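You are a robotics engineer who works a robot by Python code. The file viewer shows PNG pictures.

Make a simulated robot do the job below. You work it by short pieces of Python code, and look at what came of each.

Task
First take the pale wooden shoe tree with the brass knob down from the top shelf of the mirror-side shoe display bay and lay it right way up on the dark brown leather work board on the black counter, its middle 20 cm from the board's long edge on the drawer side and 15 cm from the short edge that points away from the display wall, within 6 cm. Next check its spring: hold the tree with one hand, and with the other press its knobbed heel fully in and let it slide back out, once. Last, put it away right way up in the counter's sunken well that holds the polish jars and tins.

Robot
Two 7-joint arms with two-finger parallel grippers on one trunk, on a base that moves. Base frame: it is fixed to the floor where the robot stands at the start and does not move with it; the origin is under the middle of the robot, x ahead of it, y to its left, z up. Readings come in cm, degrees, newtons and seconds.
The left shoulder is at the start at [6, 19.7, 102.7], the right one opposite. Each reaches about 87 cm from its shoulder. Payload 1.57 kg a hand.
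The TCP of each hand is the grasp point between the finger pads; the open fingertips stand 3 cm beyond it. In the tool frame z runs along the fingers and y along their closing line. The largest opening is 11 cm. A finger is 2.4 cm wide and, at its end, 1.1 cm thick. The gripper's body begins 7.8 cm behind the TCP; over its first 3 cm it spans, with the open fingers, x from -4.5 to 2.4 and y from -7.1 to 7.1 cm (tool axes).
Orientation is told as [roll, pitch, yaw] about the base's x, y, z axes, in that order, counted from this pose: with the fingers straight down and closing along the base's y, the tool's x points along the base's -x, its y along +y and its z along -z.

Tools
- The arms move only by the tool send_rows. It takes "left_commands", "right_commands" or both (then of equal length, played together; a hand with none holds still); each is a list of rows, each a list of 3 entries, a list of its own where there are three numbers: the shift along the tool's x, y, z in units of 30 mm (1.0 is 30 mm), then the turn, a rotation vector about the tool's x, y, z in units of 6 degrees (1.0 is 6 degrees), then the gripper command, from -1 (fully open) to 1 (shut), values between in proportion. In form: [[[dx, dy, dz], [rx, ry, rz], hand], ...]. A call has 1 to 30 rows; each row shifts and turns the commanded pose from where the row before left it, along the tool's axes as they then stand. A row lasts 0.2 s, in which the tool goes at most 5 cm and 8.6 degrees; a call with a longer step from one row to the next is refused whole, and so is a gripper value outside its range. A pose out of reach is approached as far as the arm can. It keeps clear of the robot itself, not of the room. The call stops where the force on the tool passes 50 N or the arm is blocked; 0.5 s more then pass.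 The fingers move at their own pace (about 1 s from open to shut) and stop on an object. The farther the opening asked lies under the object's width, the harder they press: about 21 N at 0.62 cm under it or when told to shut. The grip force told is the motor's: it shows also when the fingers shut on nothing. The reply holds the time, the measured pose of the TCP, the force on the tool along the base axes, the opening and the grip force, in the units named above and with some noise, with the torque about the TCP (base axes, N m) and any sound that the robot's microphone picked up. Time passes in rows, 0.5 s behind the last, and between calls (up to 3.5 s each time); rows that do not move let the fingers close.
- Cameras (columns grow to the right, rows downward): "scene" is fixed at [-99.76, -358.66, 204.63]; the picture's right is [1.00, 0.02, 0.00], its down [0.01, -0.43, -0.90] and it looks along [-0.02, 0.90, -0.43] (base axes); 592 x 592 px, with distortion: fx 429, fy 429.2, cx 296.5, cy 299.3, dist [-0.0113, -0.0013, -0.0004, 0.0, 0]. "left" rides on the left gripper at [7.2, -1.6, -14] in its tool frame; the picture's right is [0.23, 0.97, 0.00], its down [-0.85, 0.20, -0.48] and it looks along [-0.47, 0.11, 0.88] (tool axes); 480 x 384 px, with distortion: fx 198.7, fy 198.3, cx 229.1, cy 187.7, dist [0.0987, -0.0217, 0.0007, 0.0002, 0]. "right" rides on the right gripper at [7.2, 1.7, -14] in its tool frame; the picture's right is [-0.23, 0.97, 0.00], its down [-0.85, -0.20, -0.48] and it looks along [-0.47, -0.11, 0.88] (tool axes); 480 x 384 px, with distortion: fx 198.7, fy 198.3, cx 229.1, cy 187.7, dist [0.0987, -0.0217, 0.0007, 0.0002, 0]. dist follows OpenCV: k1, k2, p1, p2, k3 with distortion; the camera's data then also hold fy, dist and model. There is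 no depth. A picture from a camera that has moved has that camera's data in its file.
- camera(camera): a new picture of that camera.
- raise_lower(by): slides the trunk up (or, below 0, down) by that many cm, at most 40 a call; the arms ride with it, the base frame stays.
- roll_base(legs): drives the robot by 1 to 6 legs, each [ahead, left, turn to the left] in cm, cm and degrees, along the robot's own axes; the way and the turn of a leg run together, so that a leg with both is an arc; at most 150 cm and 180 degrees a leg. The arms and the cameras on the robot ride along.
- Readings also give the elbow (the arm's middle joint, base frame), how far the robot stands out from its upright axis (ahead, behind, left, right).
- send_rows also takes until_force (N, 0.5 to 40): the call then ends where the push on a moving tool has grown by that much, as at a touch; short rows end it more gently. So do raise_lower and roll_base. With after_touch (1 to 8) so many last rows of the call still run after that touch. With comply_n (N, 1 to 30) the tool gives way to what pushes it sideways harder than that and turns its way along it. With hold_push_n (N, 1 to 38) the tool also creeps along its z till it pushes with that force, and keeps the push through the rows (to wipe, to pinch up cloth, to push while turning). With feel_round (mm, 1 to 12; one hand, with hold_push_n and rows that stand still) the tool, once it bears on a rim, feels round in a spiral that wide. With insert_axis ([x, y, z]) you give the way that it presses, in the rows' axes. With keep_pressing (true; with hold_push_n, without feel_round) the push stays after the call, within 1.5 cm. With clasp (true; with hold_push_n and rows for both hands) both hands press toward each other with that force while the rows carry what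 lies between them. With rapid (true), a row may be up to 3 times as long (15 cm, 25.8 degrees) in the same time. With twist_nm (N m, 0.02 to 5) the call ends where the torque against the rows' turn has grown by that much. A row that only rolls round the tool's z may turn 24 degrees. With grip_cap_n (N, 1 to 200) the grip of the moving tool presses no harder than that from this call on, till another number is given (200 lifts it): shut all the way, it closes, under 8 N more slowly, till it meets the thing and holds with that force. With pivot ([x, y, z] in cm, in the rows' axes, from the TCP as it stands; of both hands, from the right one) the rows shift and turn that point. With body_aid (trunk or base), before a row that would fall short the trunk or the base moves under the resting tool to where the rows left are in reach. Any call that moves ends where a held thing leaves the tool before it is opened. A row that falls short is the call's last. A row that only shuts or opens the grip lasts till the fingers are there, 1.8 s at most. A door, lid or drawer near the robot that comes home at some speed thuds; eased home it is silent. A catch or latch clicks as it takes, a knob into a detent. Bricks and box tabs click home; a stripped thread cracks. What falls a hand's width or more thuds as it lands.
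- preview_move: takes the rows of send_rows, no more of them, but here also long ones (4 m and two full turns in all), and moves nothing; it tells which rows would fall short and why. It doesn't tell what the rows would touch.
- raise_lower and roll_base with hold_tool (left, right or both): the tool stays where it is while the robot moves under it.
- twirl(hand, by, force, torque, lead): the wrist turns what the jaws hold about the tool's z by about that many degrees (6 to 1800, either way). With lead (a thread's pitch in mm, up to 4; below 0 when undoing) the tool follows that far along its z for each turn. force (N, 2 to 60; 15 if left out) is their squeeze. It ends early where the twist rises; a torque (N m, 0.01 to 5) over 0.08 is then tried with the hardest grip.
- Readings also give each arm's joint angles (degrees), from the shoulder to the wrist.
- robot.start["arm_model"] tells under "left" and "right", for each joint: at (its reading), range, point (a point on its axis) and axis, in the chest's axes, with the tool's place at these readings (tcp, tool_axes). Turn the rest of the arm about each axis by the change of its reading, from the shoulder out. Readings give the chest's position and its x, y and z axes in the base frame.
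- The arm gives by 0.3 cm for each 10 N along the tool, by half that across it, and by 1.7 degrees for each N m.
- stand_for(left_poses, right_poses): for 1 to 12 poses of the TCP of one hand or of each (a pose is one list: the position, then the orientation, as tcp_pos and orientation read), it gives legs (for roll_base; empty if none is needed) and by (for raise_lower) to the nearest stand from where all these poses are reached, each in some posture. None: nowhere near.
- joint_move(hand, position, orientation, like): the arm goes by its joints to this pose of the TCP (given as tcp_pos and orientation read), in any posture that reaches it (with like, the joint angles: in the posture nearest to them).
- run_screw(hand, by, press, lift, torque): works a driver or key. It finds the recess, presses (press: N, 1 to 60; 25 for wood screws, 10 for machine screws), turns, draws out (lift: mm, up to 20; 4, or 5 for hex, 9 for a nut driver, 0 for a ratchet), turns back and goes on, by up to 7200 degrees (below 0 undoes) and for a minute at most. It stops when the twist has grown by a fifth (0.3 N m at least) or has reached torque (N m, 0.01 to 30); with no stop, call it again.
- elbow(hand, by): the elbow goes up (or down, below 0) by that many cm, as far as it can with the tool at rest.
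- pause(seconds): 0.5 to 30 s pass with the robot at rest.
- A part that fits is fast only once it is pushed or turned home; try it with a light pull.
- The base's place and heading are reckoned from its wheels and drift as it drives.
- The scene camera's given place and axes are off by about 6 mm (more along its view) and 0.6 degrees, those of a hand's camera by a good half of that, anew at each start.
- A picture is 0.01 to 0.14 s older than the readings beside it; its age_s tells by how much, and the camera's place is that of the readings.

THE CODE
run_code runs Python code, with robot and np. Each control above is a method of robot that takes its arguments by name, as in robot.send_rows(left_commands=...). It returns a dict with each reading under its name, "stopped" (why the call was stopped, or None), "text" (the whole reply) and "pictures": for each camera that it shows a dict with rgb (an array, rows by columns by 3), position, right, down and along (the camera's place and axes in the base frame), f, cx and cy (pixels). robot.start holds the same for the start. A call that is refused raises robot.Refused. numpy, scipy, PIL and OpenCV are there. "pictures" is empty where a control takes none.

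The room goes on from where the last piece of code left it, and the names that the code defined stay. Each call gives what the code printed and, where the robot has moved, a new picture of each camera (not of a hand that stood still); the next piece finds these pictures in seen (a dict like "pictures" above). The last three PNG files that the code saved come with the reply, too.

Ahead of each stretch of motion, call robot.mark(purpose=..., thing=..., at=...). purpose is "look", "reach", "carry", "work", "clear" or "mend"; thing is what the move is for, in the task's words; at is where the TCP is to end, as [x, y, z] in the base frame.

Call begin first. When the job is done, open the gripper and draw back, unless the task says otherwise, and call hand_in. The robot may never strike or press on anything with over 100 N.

Request:
begin()

```text
The code runs in /workdir/runs/start0.
time: 0.0
left_tcp_pos: [34.05, 42.06, 99.79]
left_orientation: [0.0, 0.1, -0.1]
left_contact_force: [1.1, 0.4, 0.3]
left_moment: [-0.02, 0.0, -0.04]
left_gripper_width: 11.02
left_grip_force: 0.1
left_joint angles: [39.3, 4.4, 0.9, 109.2, -0.1, 66.4, -38.3]
left_elbow: [10.51, 23.21, 133.47]
right_tcp_pos: [31.23, 2.33, 99.9]
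right_orientation: [-0.2, 0.1, 0.0]
right_contact_force: [0.0, -0.1, 0.5]
right_moment: [0.03, 0.01, -0.02]
right_gripper_width: 10.98
right_grip_force: 0.1
right_joint angles: [-18.0, 0.1, 23.3, 114.2, -0.1, 65.7, 41.4]
right_elbow: [8.55, -17.25, 133.94]
trunk travel left (down, up): [-52.2, 46.8]
robot x, y, heading: [-0.27, -0.24, 0.1]
stands out: [39.3, 29.0, 49.1, 28.1]
chest position: [0.03, 0.19, 102.69]
chest axes: [[1.0, 0.0, -0.0012], [0.0, 1.0, -0.0012], [0.0012, 0.0012, 1.0]]
at 0 s; pictures: scene, right, left
```

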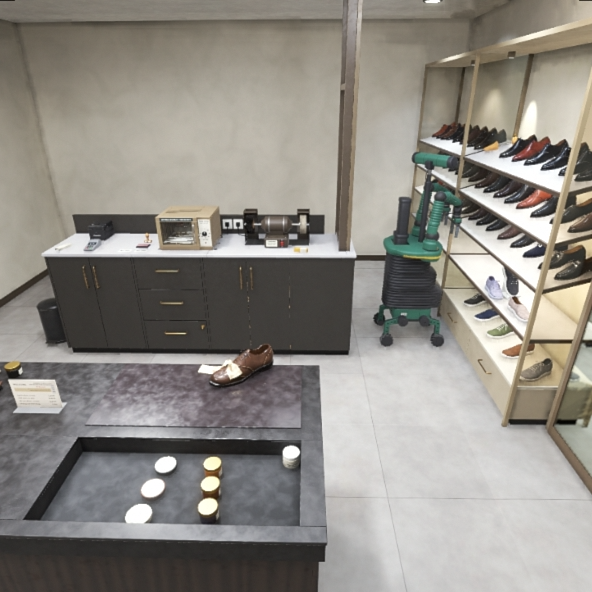

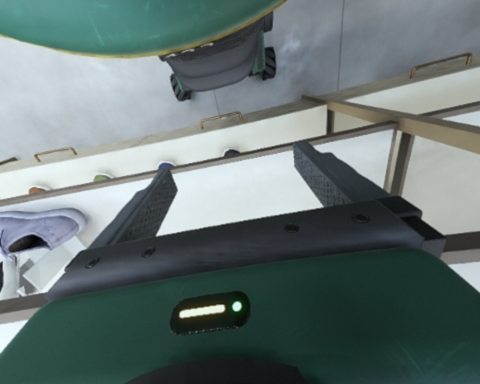

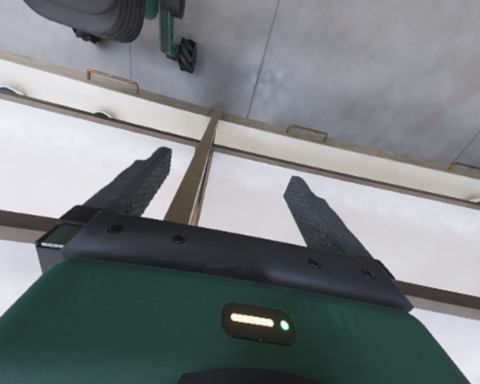

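```python
import numpy as np, cv2, json
from PIL import Image
s=robot.start
for k,v in s.items():
    if k=='pictures':
        for c,p in v.items():
            print(c,{a:(b if a!='rgb' else b.shape) for a,b in p.items()})
    else: print(k,v)
def crop(img,x0,y0,x1,y1,sc,name):
    im=Image.fromarray(img[y0:y1,x0:x1]).resize((int((x1-x0)*sc),int((y1-y0)*sc)),Image.BICUBIC); im.save(name)
sc=s['pictures']['scene']['rgb']
crop(sc,0,0,592,592,2,'a.png')
crop(sc,400,90,592,260,6,'b.png')
crop(sc,0,330,340,570,3.5,'c.png')
```

```text
stopped None
text time: 0.0
left_tcp_pos: [34.05, 42.06, 99.79]
left_orientation: [0.0, 0.1, -0.1]
left_contact_force: [1.1, 0.4, 0.3]
left_moment: [-0.02, 0.0, -0.04]
left_gripper_width: 11.02
left_grip_force: 0.1
left_joint angles: [39.3, 4.4, 0.9, 109.2, -0.1, 66.4, -38.3]
left_elbow: [10.51, 23.21, 133.47]
right_tcp_pos: [31.23, 2.33, 99.9]
right_orientation: [-0.2, 0.1, 0.0]
right_contact_force: [0.0, -0.1, 0.5]
right_moment: [0.03, 0.01, -0.02]
right_gripper_width: 10.98
right_grip_force: 0.1
right_joint angles: [-18.0, 0.1, 23.3, 114.2, -0.1, 65.7, 41.4]
right_elbow: [8.55, -17.25, 133.94]
trunk travel left (down, up): [-52.2, 46.8]
robot x, y, heading: [-0.27, -0.24, 0.1]
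stands out: [39.3, 29.0, 49.1, 28.1]
chest position: [0.03, 0.19, 102.69]
chest axes: [[1.0, 0.0, -0.0012], [0.0, 1.0, -0.0012], [0.0012, 0.0012, 1.0]]
time 0.0
left_tcp_pos [34.05, 42.06, 99.79]
left_orientation [0.0, 0.1, -0.1]
left_contact_force [1.1, 0.4, 0.3]
left_moment [-0.02, 0.0, -0.04]
left_gripper_width 11.02
left_grip_force 0.1
left_joint angles [39.3, 4.4, 0.9, 109.2, -0.1, 66.4, -38.3]
left_elbow [10.51, 23.21, 133.47]
right_tcp_pos [31.23, 2.33, 99.9]
right_orientation [-0.2, 0.1, 0.0]
right_contact_force [0.0, -0.1, 0.5]
right_moment [0.03, 0.01, -0.02]
right_gripper_width 10.98
right_grip_force 0.1
right_joint angles [-18.0, 0.1, 23.3, 114.2, -0.1, 65.7, 41.4]
right_elbow [8.55, -17.25, 133.94]
trunk travel left (down, up) [-52.2, 46.8]
robot x, y, heading [-0.27, -0.24, 0.1]
stands out [39.3, 29.0, 49.1, 28.1]
chest position [0.03, 0.19, 102.69]
chest axes [[1.0, 0.0, -0.0012], [0.0, 1.0, -0.0012], [0.0012, 0.0012, 1.0]]
scene {'position': array([ -99.76, -358.66,  204.63]), 'right': array([0.9998, 0.0185, 0.    ]), 'down': array([ 0.0079, -0.428 , -0.9038]), 'along': array([-0.0167,  0.9036, -0.4281]), 'f': 429.0, 'cx': 296.5, 'cy': 299.3, 'fy': 429.2, 'dist': array([-0.0113, -0.0013, -0.0004,  0.    ,  0.    ]), 'model': 'radial', 'age_s': 0.037, 'rgb': (592, 592, 3)}
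right {'position': array([ 23.92,   4.21, 113.91]), 'right': array([ 0.2273,  0.9739, -0.0011]), 'down': array([ 0.8551, -0.1991,  0.4788]), 'along': array([ 0.4661, -0.1097, -0.8779]), 'f': 198.7, 'cx': 229.1, 'cy': 187.7, 'fy': 198.3, 'dist': array([ 0.0987, -0.0217,  0.0007,  0.0002,  0.    ]), 'model': 'radial', 'age_s': 0.037, 'rgb': (384, 480, 3)}
left {'position': array([ 26.87,  40.3 , 113.72]), 'right': array([-2.282e-01,  9.737e-01,  8.000e-04]), 'down': array([0.8558, 0.2002, 0.4771]), 'along': array([ 0.4643,  0.1096, -0.8789]), 'f': 198.7, 'cx': 229.1, 'cy': 187.7, 'fy': 198.3, 'dist': array([ 0.0987, -0.0217,  0.0007,  0.0002,  0.    ]), 'model': 'radial', 'age_s': 0.033, 'rgb': (384, 480, 3)}
arm_model {'left': {'at': [39.28, 4.35, 0.92, 109.22, -0.09, 66.4, -38.33], 'range': [[-129.0, 129.0], [-18.0, 155.0], [-147.0, 147.0], [2.0, 147.0], [-164.0, 164.0], [-115.0, 115.0], [-172.0, 172.0]], 'point': [[5.89, 19.6, -9.87], [5.88, 19.59, 0.13], [6.41, 20.03, 9.42], [10.44, 23.24, 30.84], [18.67, 29.75, 30.15], [33.8, 41.72, 21.77], [33.81, 41.74, 14.77]], 'axis': [[-0.0012, -0.0012, 1.0], [-0.6331, 0.7741, 0.0002], [-0.0576, -0.0468, -0.9972], [-0.6207, 0.7841, -0.001], [-0.7194, -0.569, 0.3984], [-0.6202, 0.7844, 0.0004], [-0.0015, -0.0017, 1.0]], 'slides': [False, False, False, False, False, False, False], 'tcp': [33.84, 41.76, -2.53], 'tool_axes': [[-1.0, 0.0, -0.0015], [0.0, 1.0, 0.0017], [0.0015, 0.0017, -1.0]]}, 'right': {'at': [-18.0, 0.14, 23.35, 114.15, -0.07, 65.71, 41.37], 'range': [[-129.0, 129.0], [-18.0, 155.0], [-147.0, 147.0], [2.0, 147.0], [-164.0, 164.0], [-115.0, 115.0], [-172.0, 172.0]], 'point': [[5.89, -19.83, -9.92], [5.88, -19.85, 0.08], [5.89, -19.85, 9.4], [8.58, -17.52, 31.14], [16.45, -10.59, 30.32], [30.85, 2.09, 21.71], [30.86, 2.1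, 14.71]], 'axis': [[0.0012, 0.0012, -1.0], [-0.309, 0.9511, 0.0008], [0.0011, -0.0005, 1.0], [-0.6606, 0.7507, 0.0011], [0.6846, 0.603, -0.4096], [-0.661, 0.7504, 0.0], [0.0014, 0.0013, -1.0]], 'slides': [False, False, False, False, False, False, False], 'tcp': [30.88, 2.13, -2.59], 'tool_axes': [[-1.0, -0.0001, -0.0014], [-0.0001, 1.0, 0.0013], [0.0014, 0.0013, -1.0]]}}
at 0 s; pictures: a.png, b.png, c.png
```

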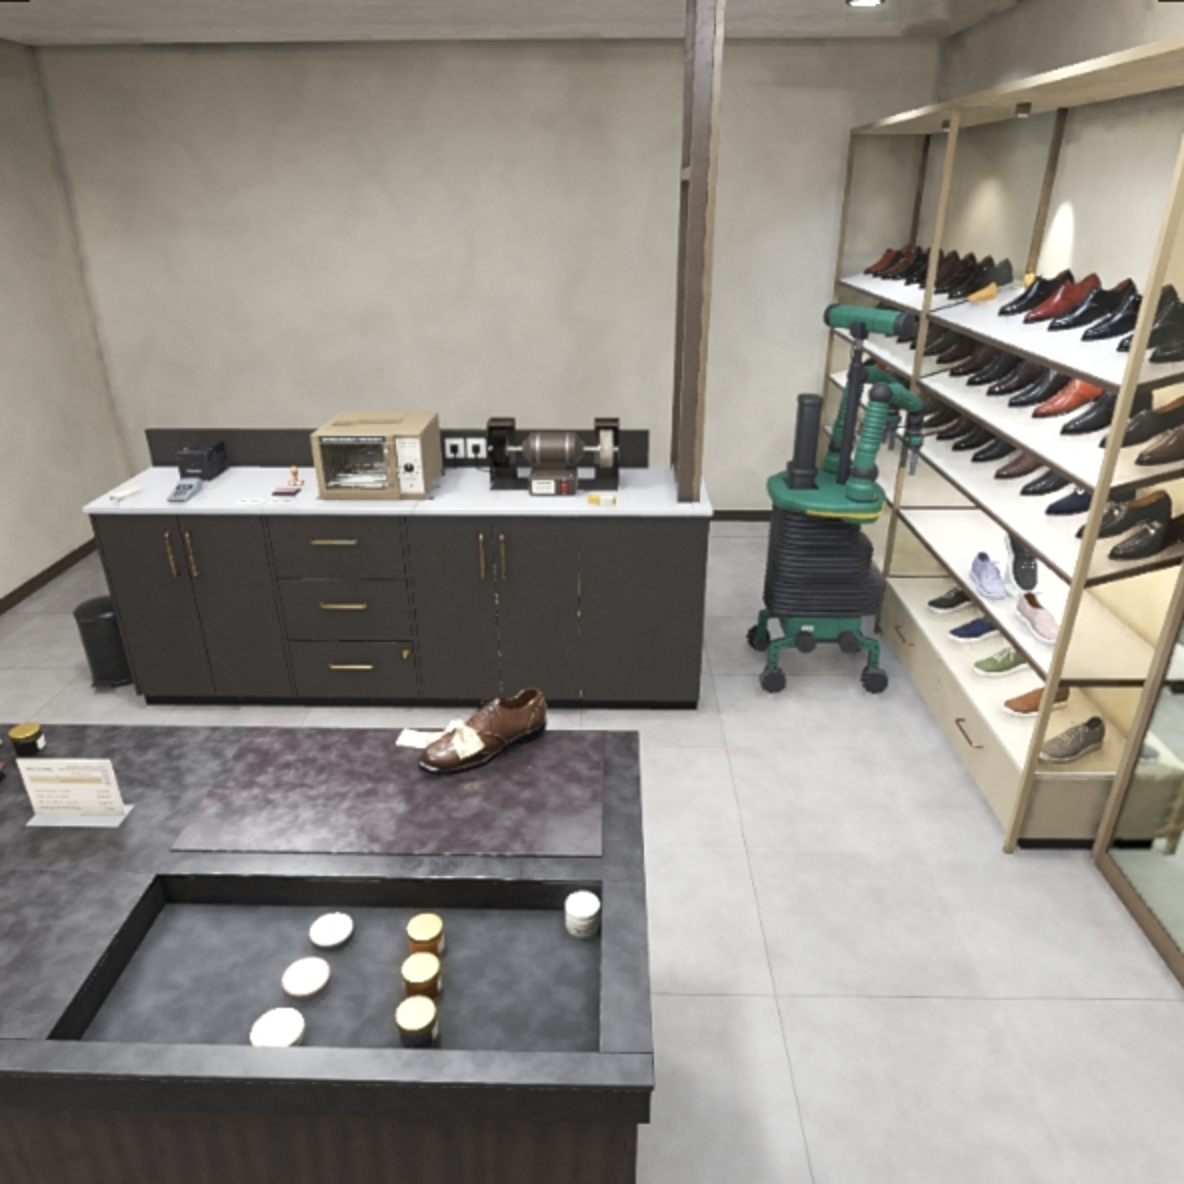

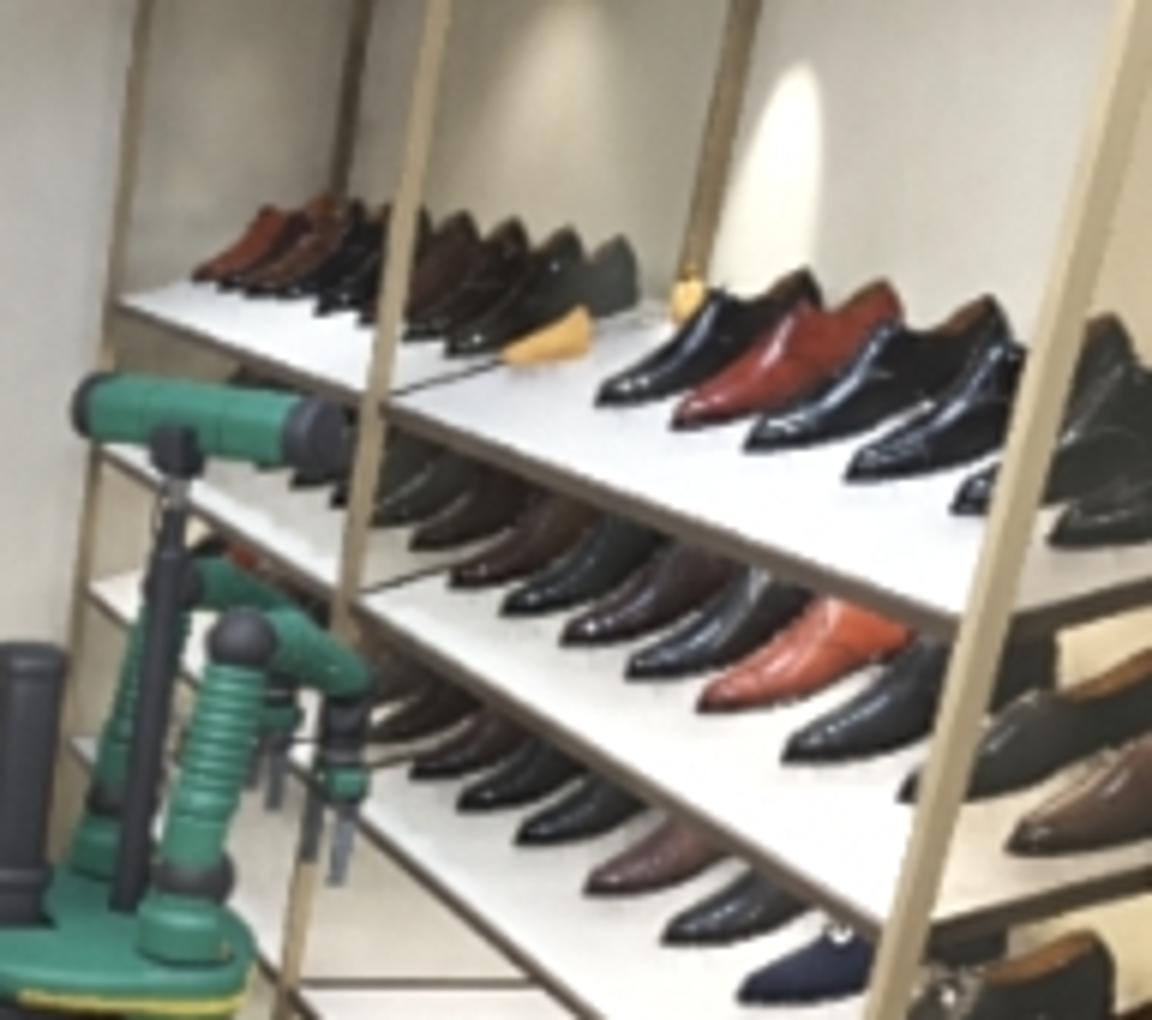

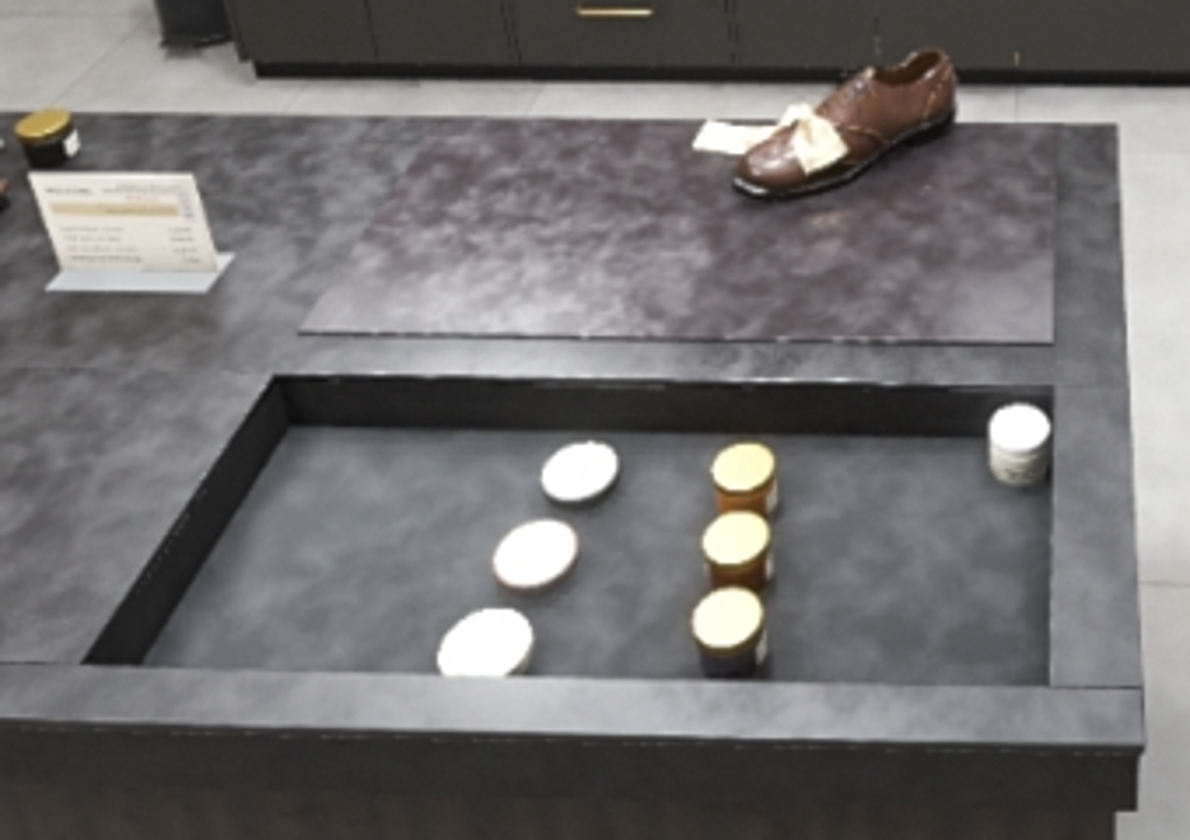

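```python
from scipy.spatial.transform import Rotation as Rot
from scipy.optimize import least_squares
def grab(cam,n=1):
    ims=[]
    for i in range(n):
        r=robot.camera(camera=cam); p=r['pictures'][cam]; ims.append(p['rgb'].astype(float))
    p=dict(p); p['rgb']=np.clip(np.mean(ims,0)+.5,0,255).astype(np.uint8)
    return p
def KK(p): return np.array([[p['f'],0,p['cx']],[0,p['fy'],p['cy']],[0,0,1.]])
def RR(p): return np.array([p['right'],p['down'],p['along']],float).T
def ray(p,u,v):
    xy=cv2.undistortPointsIter(np.array([[[u,v]]],float),KK(p),np.array(p['dist'],float),None,None,(3,100,1e-9))[0,0]
    d=RR(p)@np.array([xy[0],xy[1],1]); return np.array(p['position'],float),d/np.linalg.norm(d)
def hit(p,u,v,ax,val):
    o,d=ray(p,u,v); return o+d*(val-o[ax])/d[ax]
def proj(p,P):
    P=np.atleast_2d(np.array(P,float)); c=(P-np.array(p['position']))@RR(p)
    uv,_=cv2.projectPoints(c,np.zeros(3),np.zeros(3),KK(p),np.array(p['dist'],float)); return uv[:,0]
def tri(obs):
    A=np.zeros((3,3));b=np.zeros(3);rs=[]
    for p,u,v in obs:
        o,d=ray(p,u,v);M=np.eye(3)-np.outer(d,d);A+=M;b+=M@o;rs.append((o,M))
    X=np.linalg.solve(A,b); return X,[float(np.linalg.norm(M@(X-o))) for o,M in rs]
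from PIL import ImageDraw
def gcrop(img,x0,y0,x1,y1,sc,name,step=10,pts=None,lines=None,gamma=1):
    a=img[y0:y1,x0:x1]
    if gamma!=1: a=(255*(a/255.)**gamma).astype(np.uint8)
    im=Image.fromarray(a).resize((int((x1-x0)*sc),int((y1-y0)*sc)),Image.BICUBIC); d=ImageDraw.Draw(im)
    f=lambda u,v:((u-x0+.5)*sc,(v-y0+.5)*sc)
    for x in range((x0//step+1)*step,x1,step):
        X=f(x,0)[0]; d.line([(X,0),(X,8)],fill=(255,0,0)); d.text((X-8,9),str(x),fill=(255,0,0))
        for y in range((y0//step+1)*step,y1,step):
            Y=f(0,y)[1]; d.ellipse([X-.8,Y-.8,X+.8,Y+.8],fill=(255,0,0))
    for y in range((y0//step+1)*step,y1,step):
        Y=f(0,y)[1]; d.line([(0,Y),(8,Y)],fill=(255,0,0)); d.text((10,Y-5),str(y),fill=(255,0,0))
    if pts is not None:
        for u,v in pts:
            X,Y=f(u,v); d.ellipse([X-3,Y-3,X+3,Y+3],outline=(0,255,255))
    if lines is not None:
        for l in lines: d.line([f(u,v) for u,v in l],fill=(0,255,255))
    im.save(name)
np.set_printoptions(precision=2,suppress=True,linewidth=150)
S0=grab('scene',6); R0=grab('right',3); L0=grab('left',3)
gcrop(S0['rgb'],450,115,540,175,13,'a.png')
gcrop(R0['rgb'],0,0,480,384,2.5,'b.png',20)
gcrop(L0['rgb'],0,0,480,384,2.5,'c.png',20)
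print(robot.camera(camera='scene')['text'])
```

```text
taken
at 0 s; pictures: a.png, b.png, c.png
```

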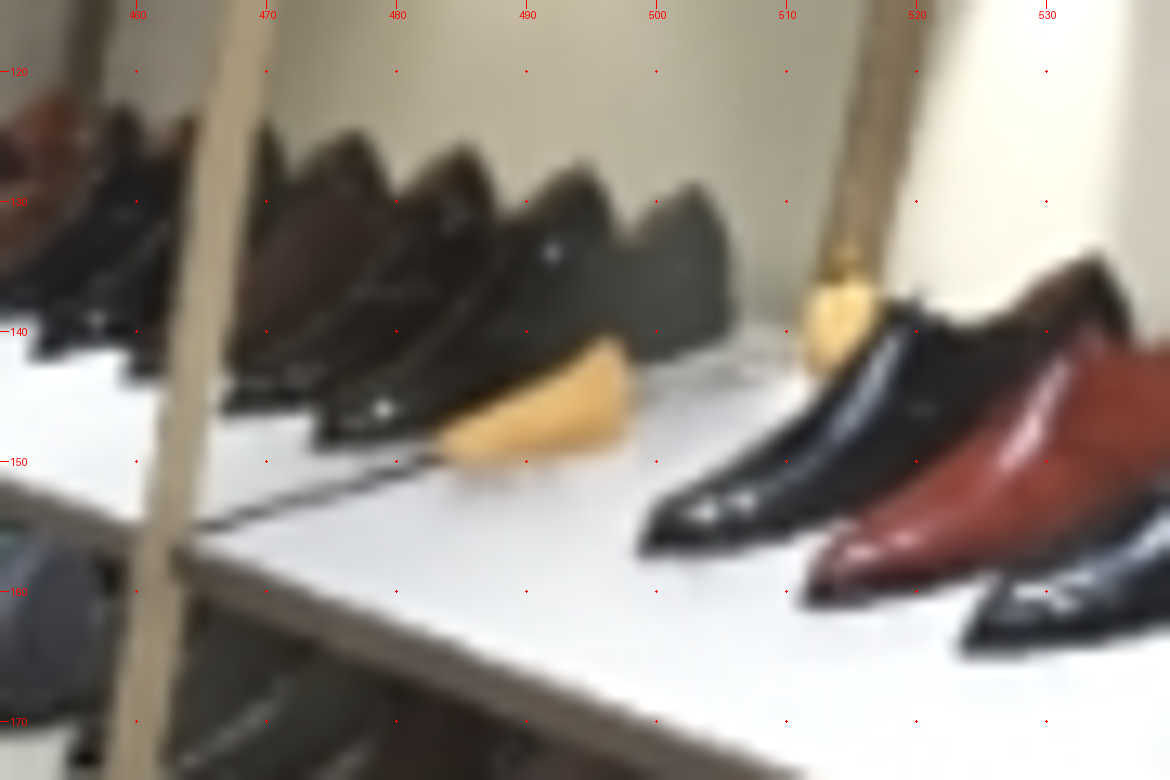

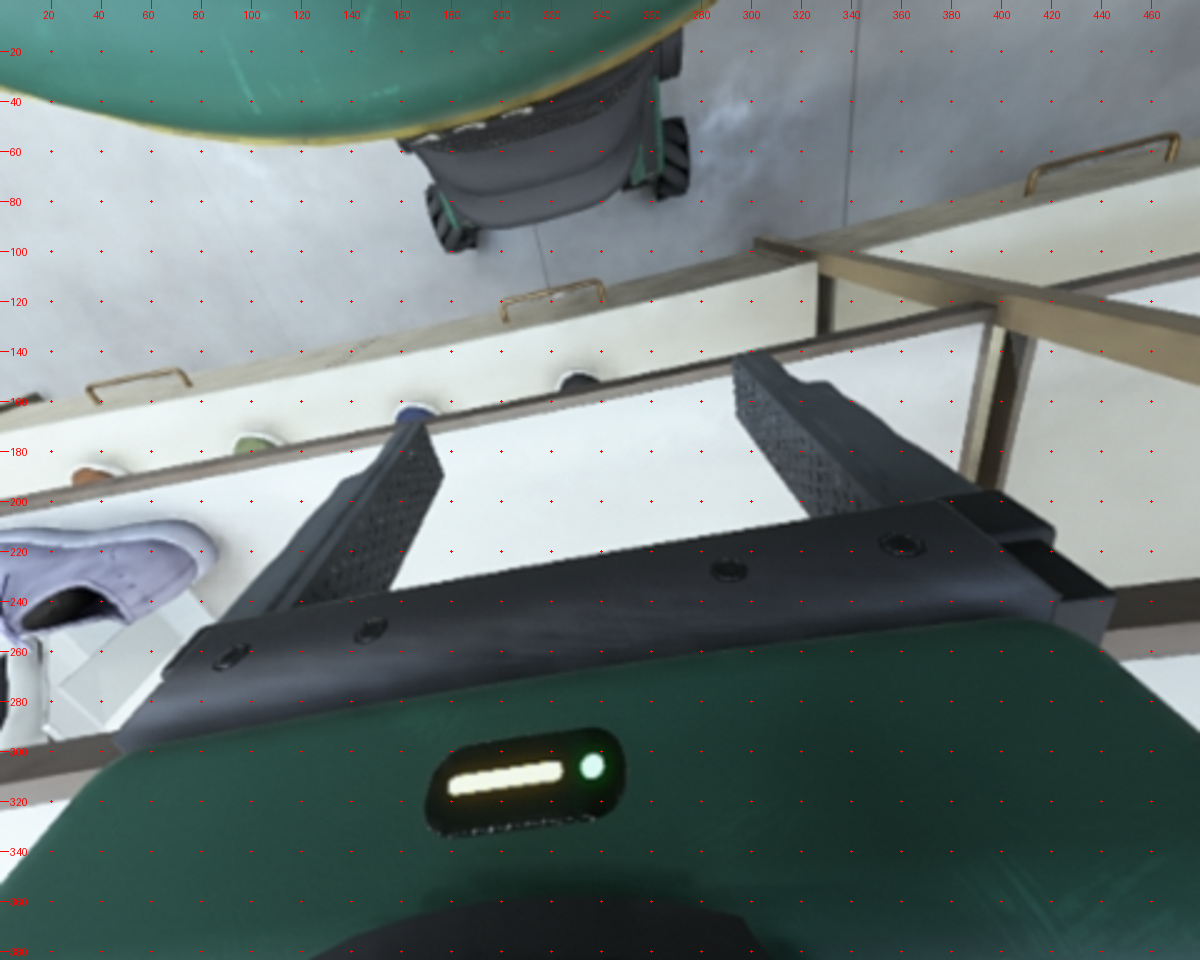

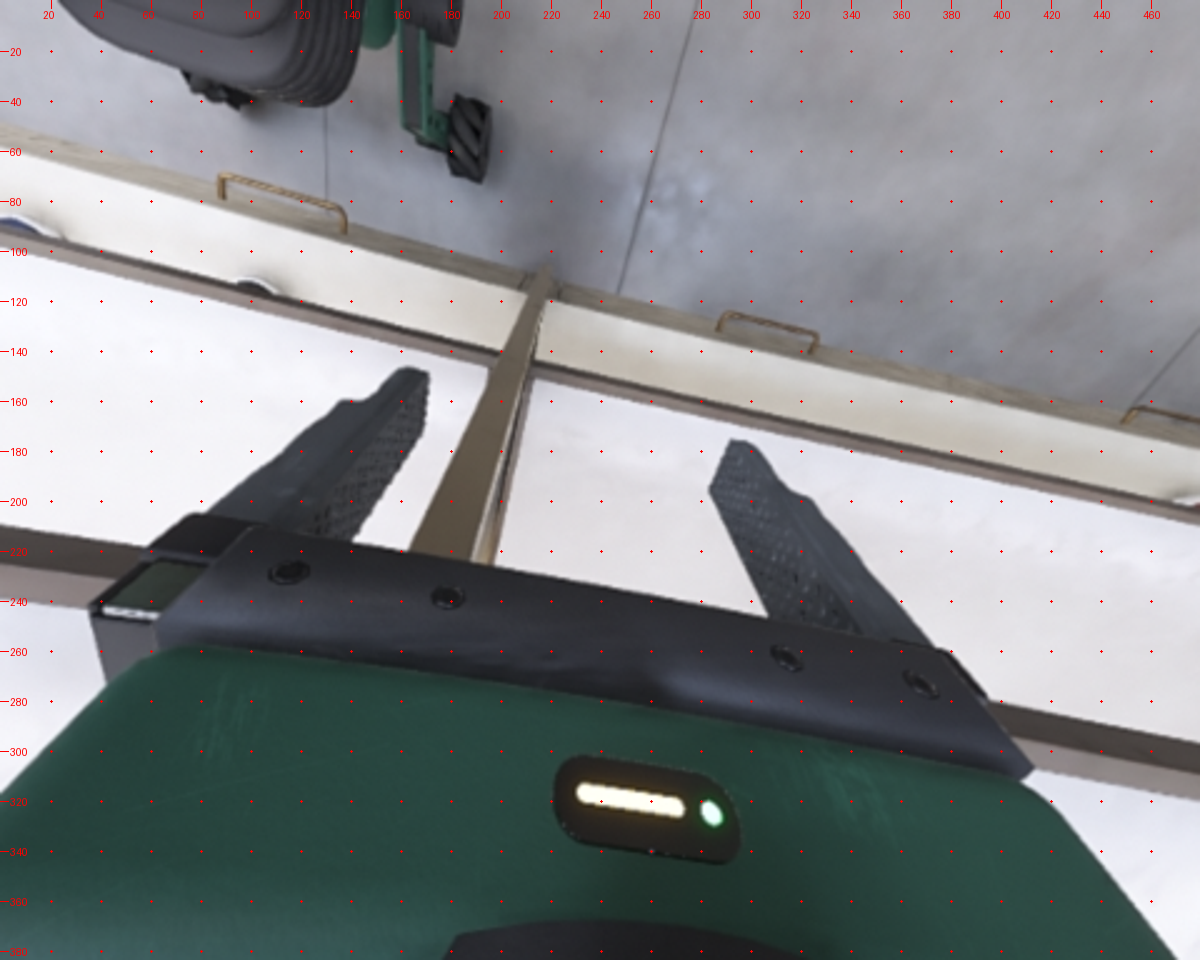

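```python
print('post foot',hit(R0,302,96,2,0),hit(L0,217,106,2,0),tri([(R0,302,96),(L0,217,106)]))
print('shelf1 at post',tri([(R0,396,123),(L0,199,141)]))
print('handle',tri([(R0,240,121),(L0,137,92)]),tri([(R0,201.5,128),(L0,88,79)]))
gcrop(S0['rgb'],400,20,592,240,5.5,'a.png',20)
gcrop(S0['rgb'],350,230,592,470,5,'b.png',20)
gcrop(S0['rgb'],0,330,340,592,3.5,'c.png',20,gamma=.7)
```

```text
post foot [40.88 38.25  0.  ] [40.72 37.11  0.  ] (array([40.33, 37.21,  3.49]), [0.03332890899178571, 0.03332890899178337])
shelf1 at post (array([40.78, 36.43, 68.16]), [0.17856037714462367, 0.1785603771446155])
handle (array([41.1 ,  5.07, 21.18]), [0.13922476842265735, 0.13922476842265039]) (array([ 40.61, -12.47,  21.75]), [0.4455908741286009, 0.44559087412859005])
at 0 s; pictures: a.png, b.png, c.png
```

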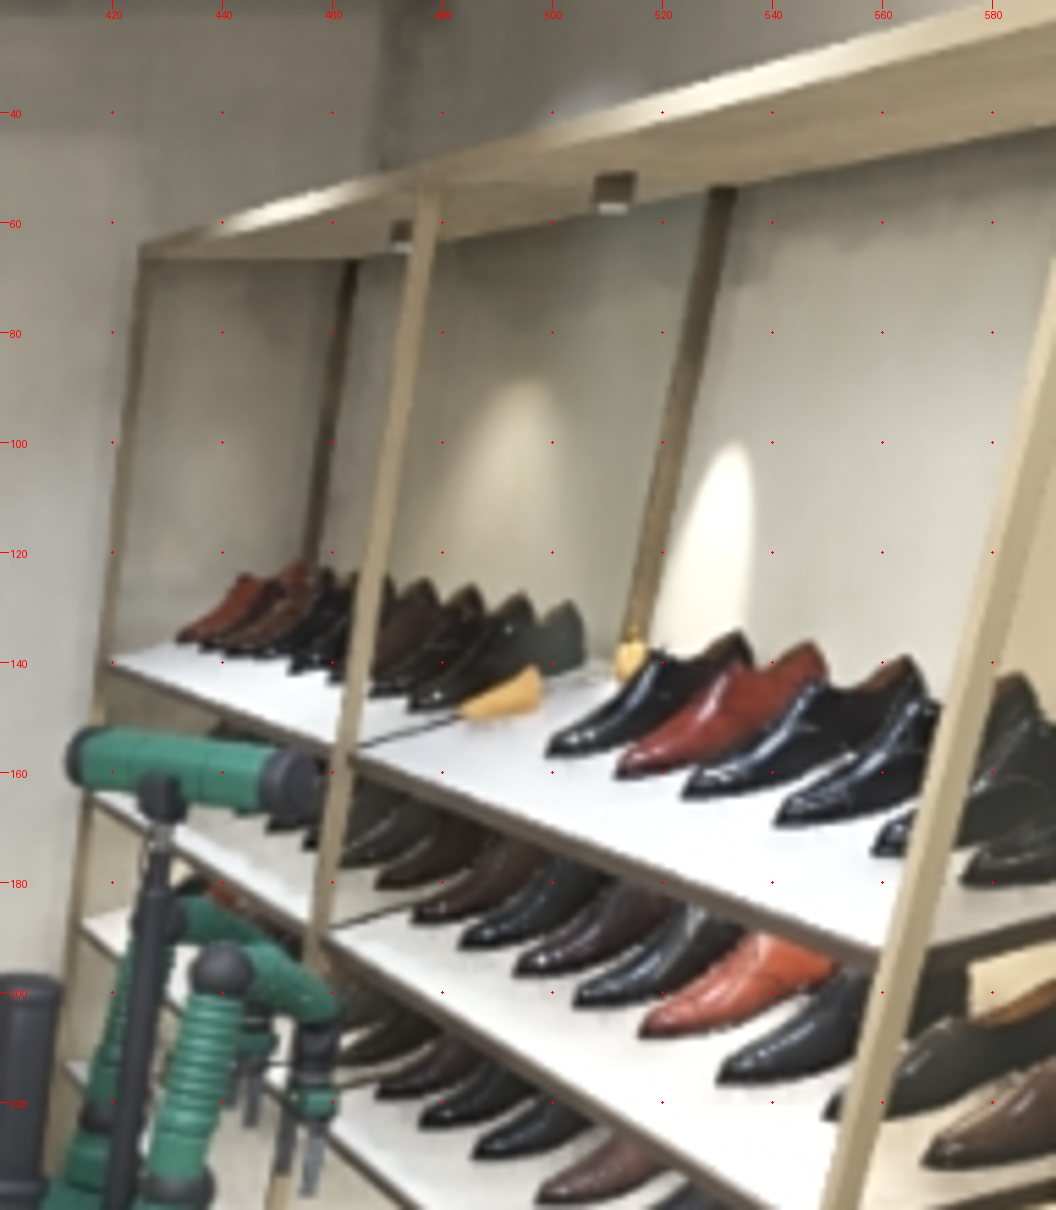

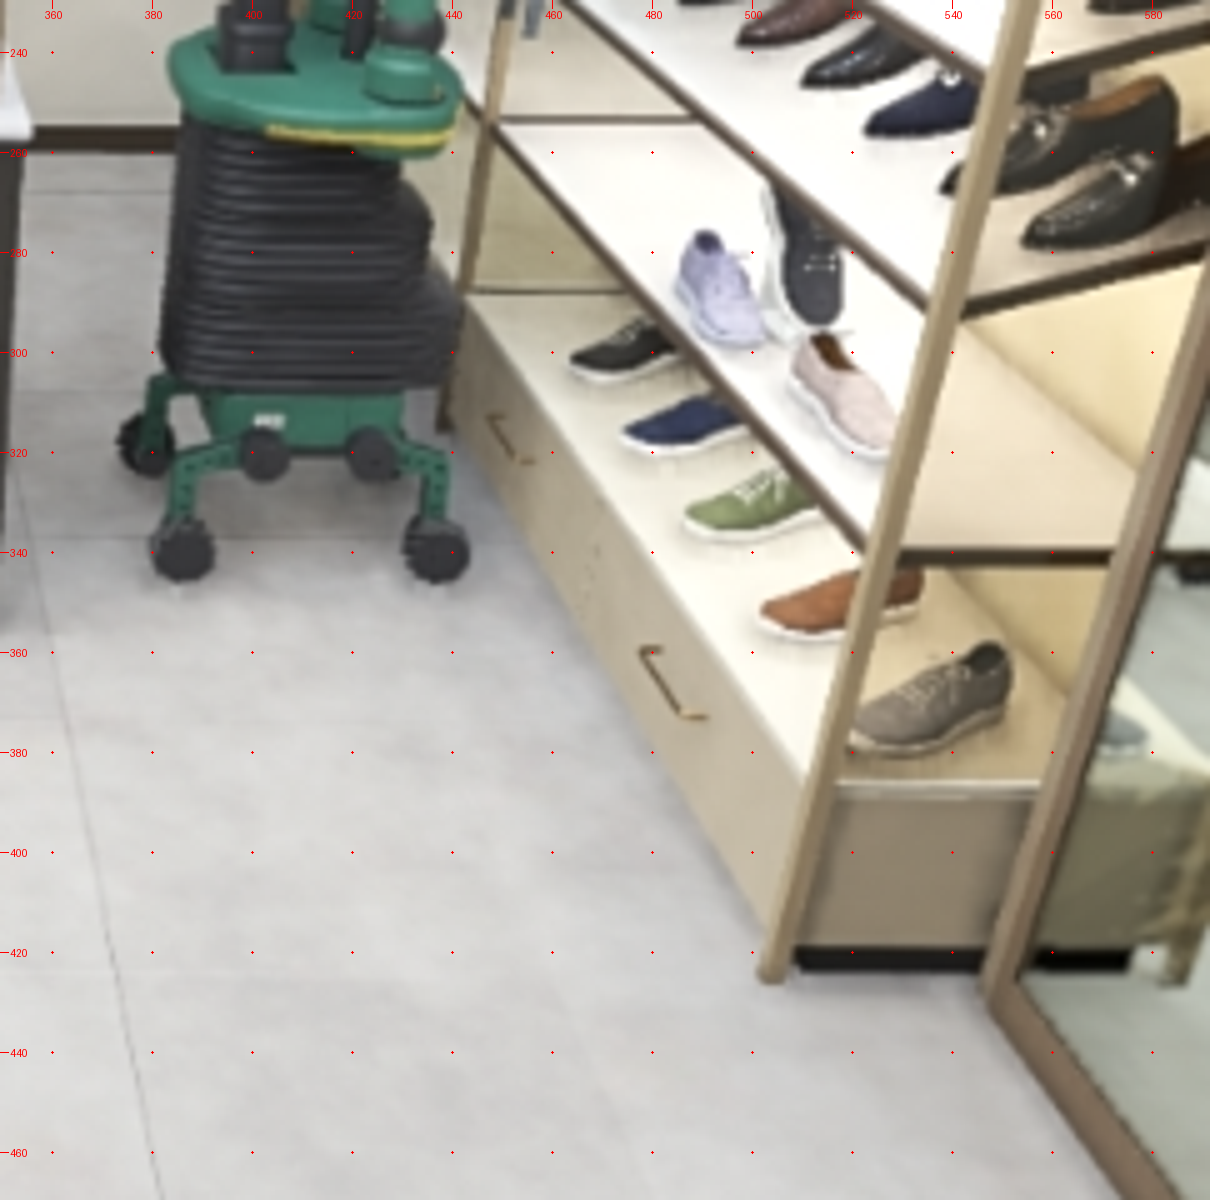

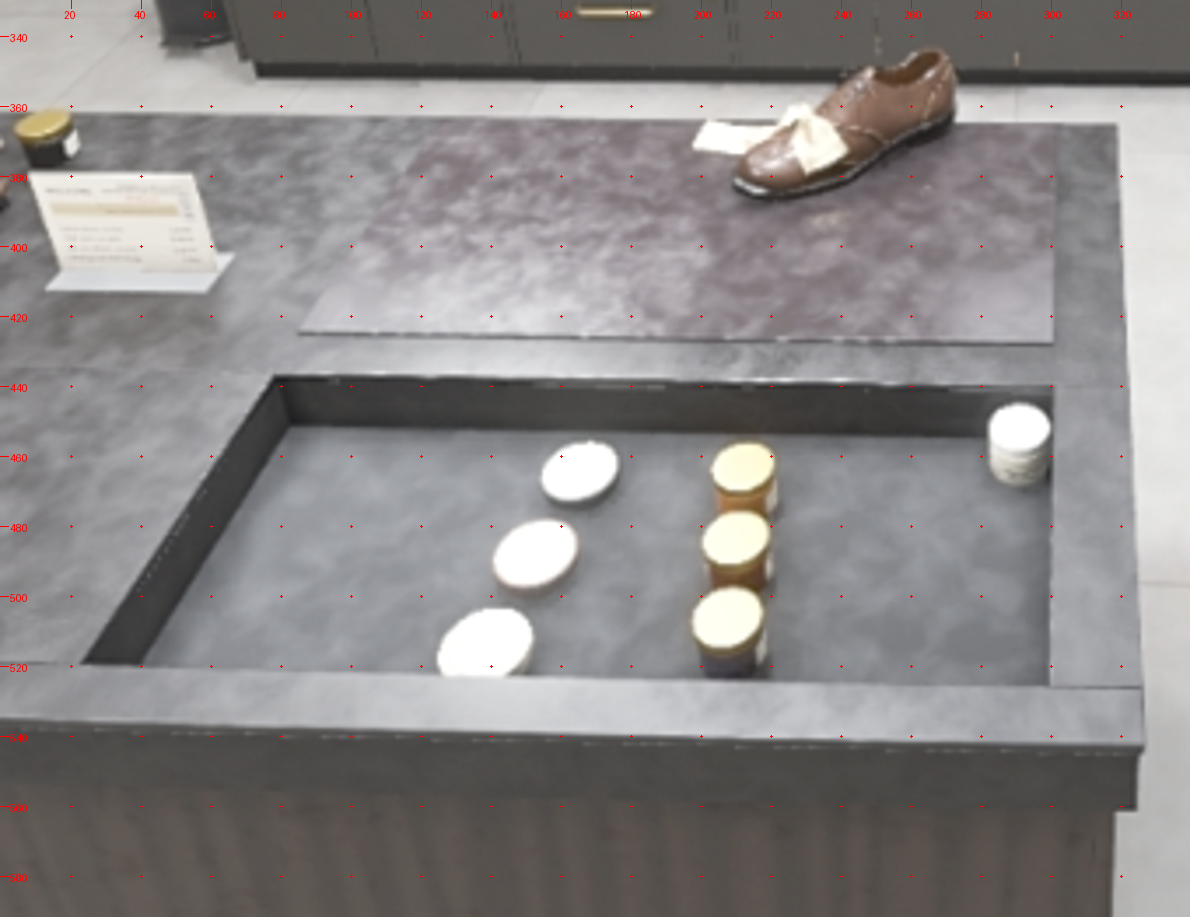

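```python
S=S0
print('mid post foot',hit(S,438,316,2,0),'end post',hit(S,503.5,426,2,0),'mirror',hit(S,547,429,2,0))
print('wheels',hit(S,386,346,2,0),hit(S,437,346,2,0),hit(S,379,325,2,0))
print('back cabinet',hit(S,349,354,2,0),hit(S,73,351.5,2,0))
print('TCP r',proj(S,[[31.23,2.33-6,96.9],[31.23,2.33+6,96.9],[34.05,42-6,96.8]]))
for uv in [(464,156.5),(459,188.5),(449,254),(560,192),(522,339),(535,290),(547,244),(477,55)]:
    print(uv,hit(S,*uv,0,41.5),hit(S,*uv,1,36),hit(S,*uv,1,-123))
for z in (148,150,152,154,156):
    print(z,'toe',hit(S,483.5,150,2,z),'toe back',hit(S,497,149,2,z),'heel',hit(S,513,143.5,2,z),'shoe',hit(S,499,157,2,z),hit(S,511.5,161,2,z),hit(S,523.5,165,2,z))
print('div line',hit(S,466,155,1,37),hit(S,483,149.7,1,37),hit(S,510,141,1,37))
print('end line',hit(S,568,192,1,-123),hit(S,591,185.5,1,-123))
for z in (85,90,95,100):
    print(z,'counter',hit(S,318.5,365,2,z),hit(S,326,542,2,z),'board',hit(S,85,424,2,z),hit(S,300,427,2,z),hit(S,302,365,2,z),hit(S,125,364,2,z))
    print('   well',hit(S,78,437,2,z),hit(S,300.5,440,2,z),hit(S,299.5,525,2,z),hit(S,23,519,2,z))
```

```text
mid post foot [38.83 35.72  0.  ] end post [  38.41 -127.7     0.  ] mirror [  66.97 -130.31    0.  ]
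wheels [-24.79 -24.1    0.  ] [ 21.5  -23.32   0.  ] [-25.02  15.38   0.  ]
back cabinet [-59.57 -38.06   0.  ] [-304.36  -38.84    0.  ]
TCP r [[457.99 236.38]
 [453.59 232.33]
 [447.36 223.96]]
(464, 156.5) [ 41.5   41.28 156.56] [ 39.63  36.   157.19] [ -16.53 -123.    176.3 ]
(459, 188.5) [ 41.5   41.19 128.55] [ 39.67  36.   129.54] [ -16.51 -123.    159.79]
(449, 254) [41.5  40.15 65.79] [40.03 36.   67.23] [ -16.29 -123.    122.59]
(560, 192) [  41.5  -117.35  157.16] [131.27  36.   126.99] [  38.19 -123.    158.27]
(522, 339) [  41.5  -117.35   63.17] [131.26  36.   -26.72] [  38.19 -123.     66.49]
(535, 290) [  41.5  -117.61   97.95] [131.51  36.    29.97] [  38.34 -123.    100.34]
(547, 244) [  41.5  -117.7   127.28] [131.6   36.    77.94] [  38.39 -123.    128.98]
(477, 55) [ 41.5   47.86 235.94] [ 37.38  36.   235.02] [ -17.87 -123.    222.78]
148 toe [110.1  174.24 148.  ] toe back [130.56 185.78 148.  ] heel [179.64 254.4  148.  ] shoe [102.09 109.93 148.  ] [101.92  79.6  148.  ] [101.31  52.78 148.  ]
150 toe [102.69 155.42 150.  ] toe back [122.43 166.55 150.  ] heel [169.77 232.75 150.  ] shoe [ 94.96  93.38 150.  ] [ 94.8   64.12 150.  ] [ 94.21  38.25 150.  ]
152 toe [ 95.27 136.6  152.  ] toe back [114.29 147.32 152.  ] heel [159.9 211.1 152. ] shoe [ 87.83  76.83 152.  ] [ 87.68  48.64 152.  ] [ 87.11  23.72 152.  ]
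154 toe [ 87.86 117.78 154.  ] toe back [106.16 128.09 154.  ] heel [150.04 189.45 154.  ] shoe [ 80.71  60.28 154.  ] [ 80.55  33.16 154.  ] [ 80.01   9.18 154.  ]
156 toe [ 80.45  98.96 156.  ] toe back [ 98.03 108.87 156.  ] heel [140.17 167.8  156.  ] shoe [ 73.58  43.73 156.  ] [ 73.43  17.69 156.  ] [ 72.91  -5.35 156.  ]
div line [ 41.53  37.   158.34] [ 55.57  37.   162.83] [ 77.54  37.   170.11]
end line [  42.5 -123.   158.3] [  53.9  -123.    161.84]
85 counter [ -92.2  -181.49   85.  ] [ -92.54 -274.57   85.  ] board [-187.83 -225.61   85.  ] [-100.82 -225.5    85.  ] [-100.32 -181.64   85.  ] [-187.9  -182.52   85.  ]
   well [-187.17 -232.95   85.  ] [-100.55 -232.7    85.  ] [-100.49 -269.09   85.  ] [-187.39 -269.03   85.  ]
90 counter [ -92.52 -188.9    90.  ] [ -92.84 -278.09   90.  ] board [-184.14 -231.17   90.  ] [-100.78 -231.07   90.  ] [-100.3  -189.04   90.  ] [-184.22 -189.88   90.  ]
   well [-183.51 -238.2    90.  ] [-100.51 -237.96   90.  ] [-100.46 -272.83   90.  ] [-183.73 -272.78   90.  ]
95 counter [ -92.83 -196.3    95.  ] [ -93.14 -281.6    95.  ] board [-180.46 -236.73   95.  ] [-100.73 -236.63   95.  ] [-100.28 -196.44   95.  ] [-180.54 -197.24   95.  ]
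   well [-179.86 -243.45   95.  ] [-100.48 -243.23   95.  ] [-100.43 -276.58   95.  ] [-180.06 -276.52   95.  ]
100 counter [ -93.15 -203.7   100.  ] [ -93.44 -285.12  100.  ] board [-176.78 -242.29  100.  ] [-100.69 -242.2   100.  ] [-100.25 -203.83  100.  ] [-176.85 -204.6   100.  ]
   well [-176.21 -248.71  100.  ] [-100.45 -248.49  100.  ] [-100.4  -280.32  100.  ] [-176.4  -280.27  100.  ]
at 0 s; pictures: none, as the robot has not moved
```

```python
from scipy.interpolate import PchipInterpolator, CubicSpline
from scipy.spatial.transform import Slerp, RotationSpline
R00=np.diag([-1.,1,-1])
def o2R(o): return Rot.from_euler('xyz',o,degrees=True).as_matrix()@R00
def R2o(R): return Rot.from_matrix(R@R00.T).as_euler('xyz',degrees=True)
ST=dict(robot.start); GR={'left':-1.,'right':-1.}
def upd(r,show=True):
    global ST
    ST.update({k:v for k,v in r.items() if k!='pictures'})
    if show: print(r['text'])
    return r
def pose(h): return np.array(ST[h+'_tcp_pos'],float),o2R(ST[h+'_orientation'])
def w2g(w): return float(np.clip(1-2*w/11.,-1,1))
def path(h,wps,n=None,v=3.5,w=6.5,start=None,ease=True):
    p0,Rs=start if start is not None else pose(h)
    P=[p0]+[np.array(a,float) for a,b in wps]
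    Rl=[Rs]+[(b if np.shape(b)==(3,3) else o2R(b)) for a,b in wps]
    d=[max(np.linalg.norm(P[i+1]-P[i])/v,np.degrees(Rot.from_matrix(Rl[i].T@Rl[i+1]).magnitude())/w,1e-3) for i in range(len(P)-1)]
    t=np.r_[0,np.cumsum(d)]
    if n is None: n=max(2,int(np.ceil(t[-1]))+(2 if ease else 0))
    vel=np.ones(n)
    if ease and n>=5: vel[0]=vel[-1]=.35; vel[1]=vel[-2]=.75
    s=np.r_[0,np.cumsum(vel)]/vel.sum()*t[-1]; s[-1]=t[-1]
    f=PchipInterpolator(t,np.array(P)); sl=Slerp(t,Rot.from_matrix(np.array(Rl)))
    return [(f(x),sl(x).as_matrix()) for x in s]
def rows(ps,g0,g1=None):
    if g1 is None: g1=g0
    out=[];n=len(ps)-1
    for i in range(n):
        (p,R),(q,Q)=ps[i],ps[i+1]
        out.append([[float(x) for x in R.T@(q-p)/3.],[float(x) for x in np.degrees(Rot.from_matrix(R.T@Q).as_rotvec())/6.],float(g1)])
    return out
def mx(rw): return len(rw),max(np.linalg.norm(r[0])*3 for r in rw),max(np.linalg.norm(r[1])*6 for r in rw)
AM=robot.start['arm_model']
def fk(h,q):
    m=AM[h];R=np.eye(3);t=np.zeros(3);pts=[]
    for i in range(7):
        a=np.array(m['axis'][i]);a=a/np.linalg.norm(a);p=np.array(m['point'][i])
        pts.append(R@p+t)
        Ri=Rot.from_rotvec(a*np.radians(q[i]-m['at'][i])).as_matrix()
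        t=R@(p-Ri@p)+t;R=R@Ri
    return R@np.array(m['tcp'])+t,R@np.array(m['tool_axes']).T,np.array(pts)
def ik(h,p,R,q0):
    lo,hi=np.array(AM[h]['range']).T
    def f(q):
        a,B,_=fk(h,q); return np.r_[a-p,30*Rot.from_matrix(B.T@R).as_rotvec(),0.002*(q-q0)]
    r=least_squares(f,np.clip(q0,lo+1e-3,hi-1e-3),bounds=(lo,hi)); return r.x,np.linalg.norm(r.fun[:6])
ps=path('left',[([30,38,116],[0,-18,0]),([32,20,142],[0,-50,0])])
rw=rows(ps,-1);print(mx(rw))
print(robot.preview_move(left_commands=rw)['text'])
q=np.array(ST['left_joint angles'],float);ch=np.array(ST['chest position'])
for p,R in ps[1:]:
    q,e=ik('left',p-ch,R,q);print(p,q,round(e,2),fk('left',q)[2][3]+ch,fk('left',q)[2][5]+ch)
for p in ([45,20,178],[60,20,168],[60,20,176]):
    q,e=ik('left',np.array(p)-ch-[0,0,40],o2R([0,-50,0]),q);print(p,q,e)
```

```text
(16, np.float64(3.655863218763605), np.float64(3.623621499308862))
left hand would fall short: row 9, 10, 11, 12, 13, 14, 15, 16 (row 9: joint 1, 3 at its end (1 is at the shoulder); short by 1.2 cm and 1.0 degrees; the last pose is in reach with the trunk moved by -5.0 cm; with body_aid the robot looks for a place from which the rows are in reach)
[ 33.64  41.9  100.98] [ 39.7    2.97   0.63 109.3    0.78  66.92 -39.47] 0.0 [  9.86  23.01 133.66] [ 33.14  41.91 125.27]
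[ 32.76  41.49 103.5 ] [ 40.47  -1.36  -0.27 109.51   2.72  69.02 -41.73] 0.0 [  8.    21.58 133.96] [ 31.11  41.49 127.74]
[ 31.68  40.79 106.81] [ 41.12  -6.65  -1.64 109.14   5.15  72.15 -44.17] 0.0 [  5.75  19.77 134.08] [ 28.5   40.79 130.9 ]
[ 30.78  39.93 110.07] [ 41.43 -11.24  -2.96 107.97   7.42  75.47 -45.79] 0.0 [  3.82  18.18 133.97] [ 26.09  39.93 133.91]
[ 30.19  38.96 113.24] [ 41.45 -14.98  -4.02 106.04   9.6   78.71 -46.49] 0.0 [  2.25  16.88 133.73] [ 24.    38.96 136.74]
[ 30.    37.88 116.32] [ 41.24 -17.79  -4.64 103.41  11.77  81.61 -46.22] 0.0 [  1.08  15.92 133.46] [ 22.34  37.88 139.38]
[ 30.    36.65 119.34] [ 48.27 -18.     0.01  98.35  16.14  85.98 -47.58] 0.81 [  1.73  15.1  133.44] [ 21.63  37.4  142.17]
[ 30.02  35.23 122.32] [ 48.37 -18.     0.04  92.85  18.57  89.86 -46.15] 1.63 [  1.74  15.09 133.44] [ 20.96  36.69 145.  ]
[ 30.08  33.6  125.25] [ 47.84 -18.     0.04  87.18  20.8   93.41 -43.8 ] 2.35 [  1.7   15.13 133.44] [ 20.26  35.6  147.8 ]
[ 30.18  31.8  128.14] [ 46.48 -18.     0.04  81.35  22.64  96.44 -40.4 ] 2.93 [  1.59  15.23 133.44] [ 19.53  34.09 150.53]
[ 30.34  29.81 130.98] [ 43.92 -18.     0.04  75.4   23.8   98.75 -35.85] 3.34 [  1.39  15.43 133.44] [ 18.78  32.14 153.14]
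[ 30.58  27.66 133.77] [ 39.57 -18.     0.04  69.45  23.68 100.09 -30.  ] 3.57 [  1.08  15.78 133.44] [ 18.01  29.74 155.53]
[ 30.92  25.35 136.49] [ 32.46 -18.     0.04  63.72  21.28 100.19 -22.67] 3.57 [  0.62  16.4  133.44] [ 17.2   26.91 157.61]
[ 31.37  22.88 139.15] [ 21.12 -18.     0.05  58.66  15.01  98.92 -13.55] 3.3 [  0.07  17.5  133.44] [ 16.34  23.74 159.25]
[ 31.78  20.94 141.1 ] [  8.98 -18.     0.05  55.74   6.72  97.27  -5.41] 2.88 [ -0.27  18.77 133.45] [ 15.63  21.23 160.1 ]
[ 32.  20. 142.] [  2.28 -18.     0.05  54.75   1.76  96.43  -1.28] 2.62 [ -0.34  19.49 133.45] [ 15.28  20.07 160.37]
[45, 20, 178] [  2.16 -13.07   0.89  70.33   1.21  72.82  -0.98] 0.0005985760868731918
[60, 20, 168] [ 1.54  4.66  1.21 72.98  0.29 52.43 -0.41] 0.00026976292080739057
[60, 20, 176] [ 1.18 14.78  1.17 42.7  -0.12 72.6  -0.17] 0.0017778006209260683
at 0 s; pictures: scene
```

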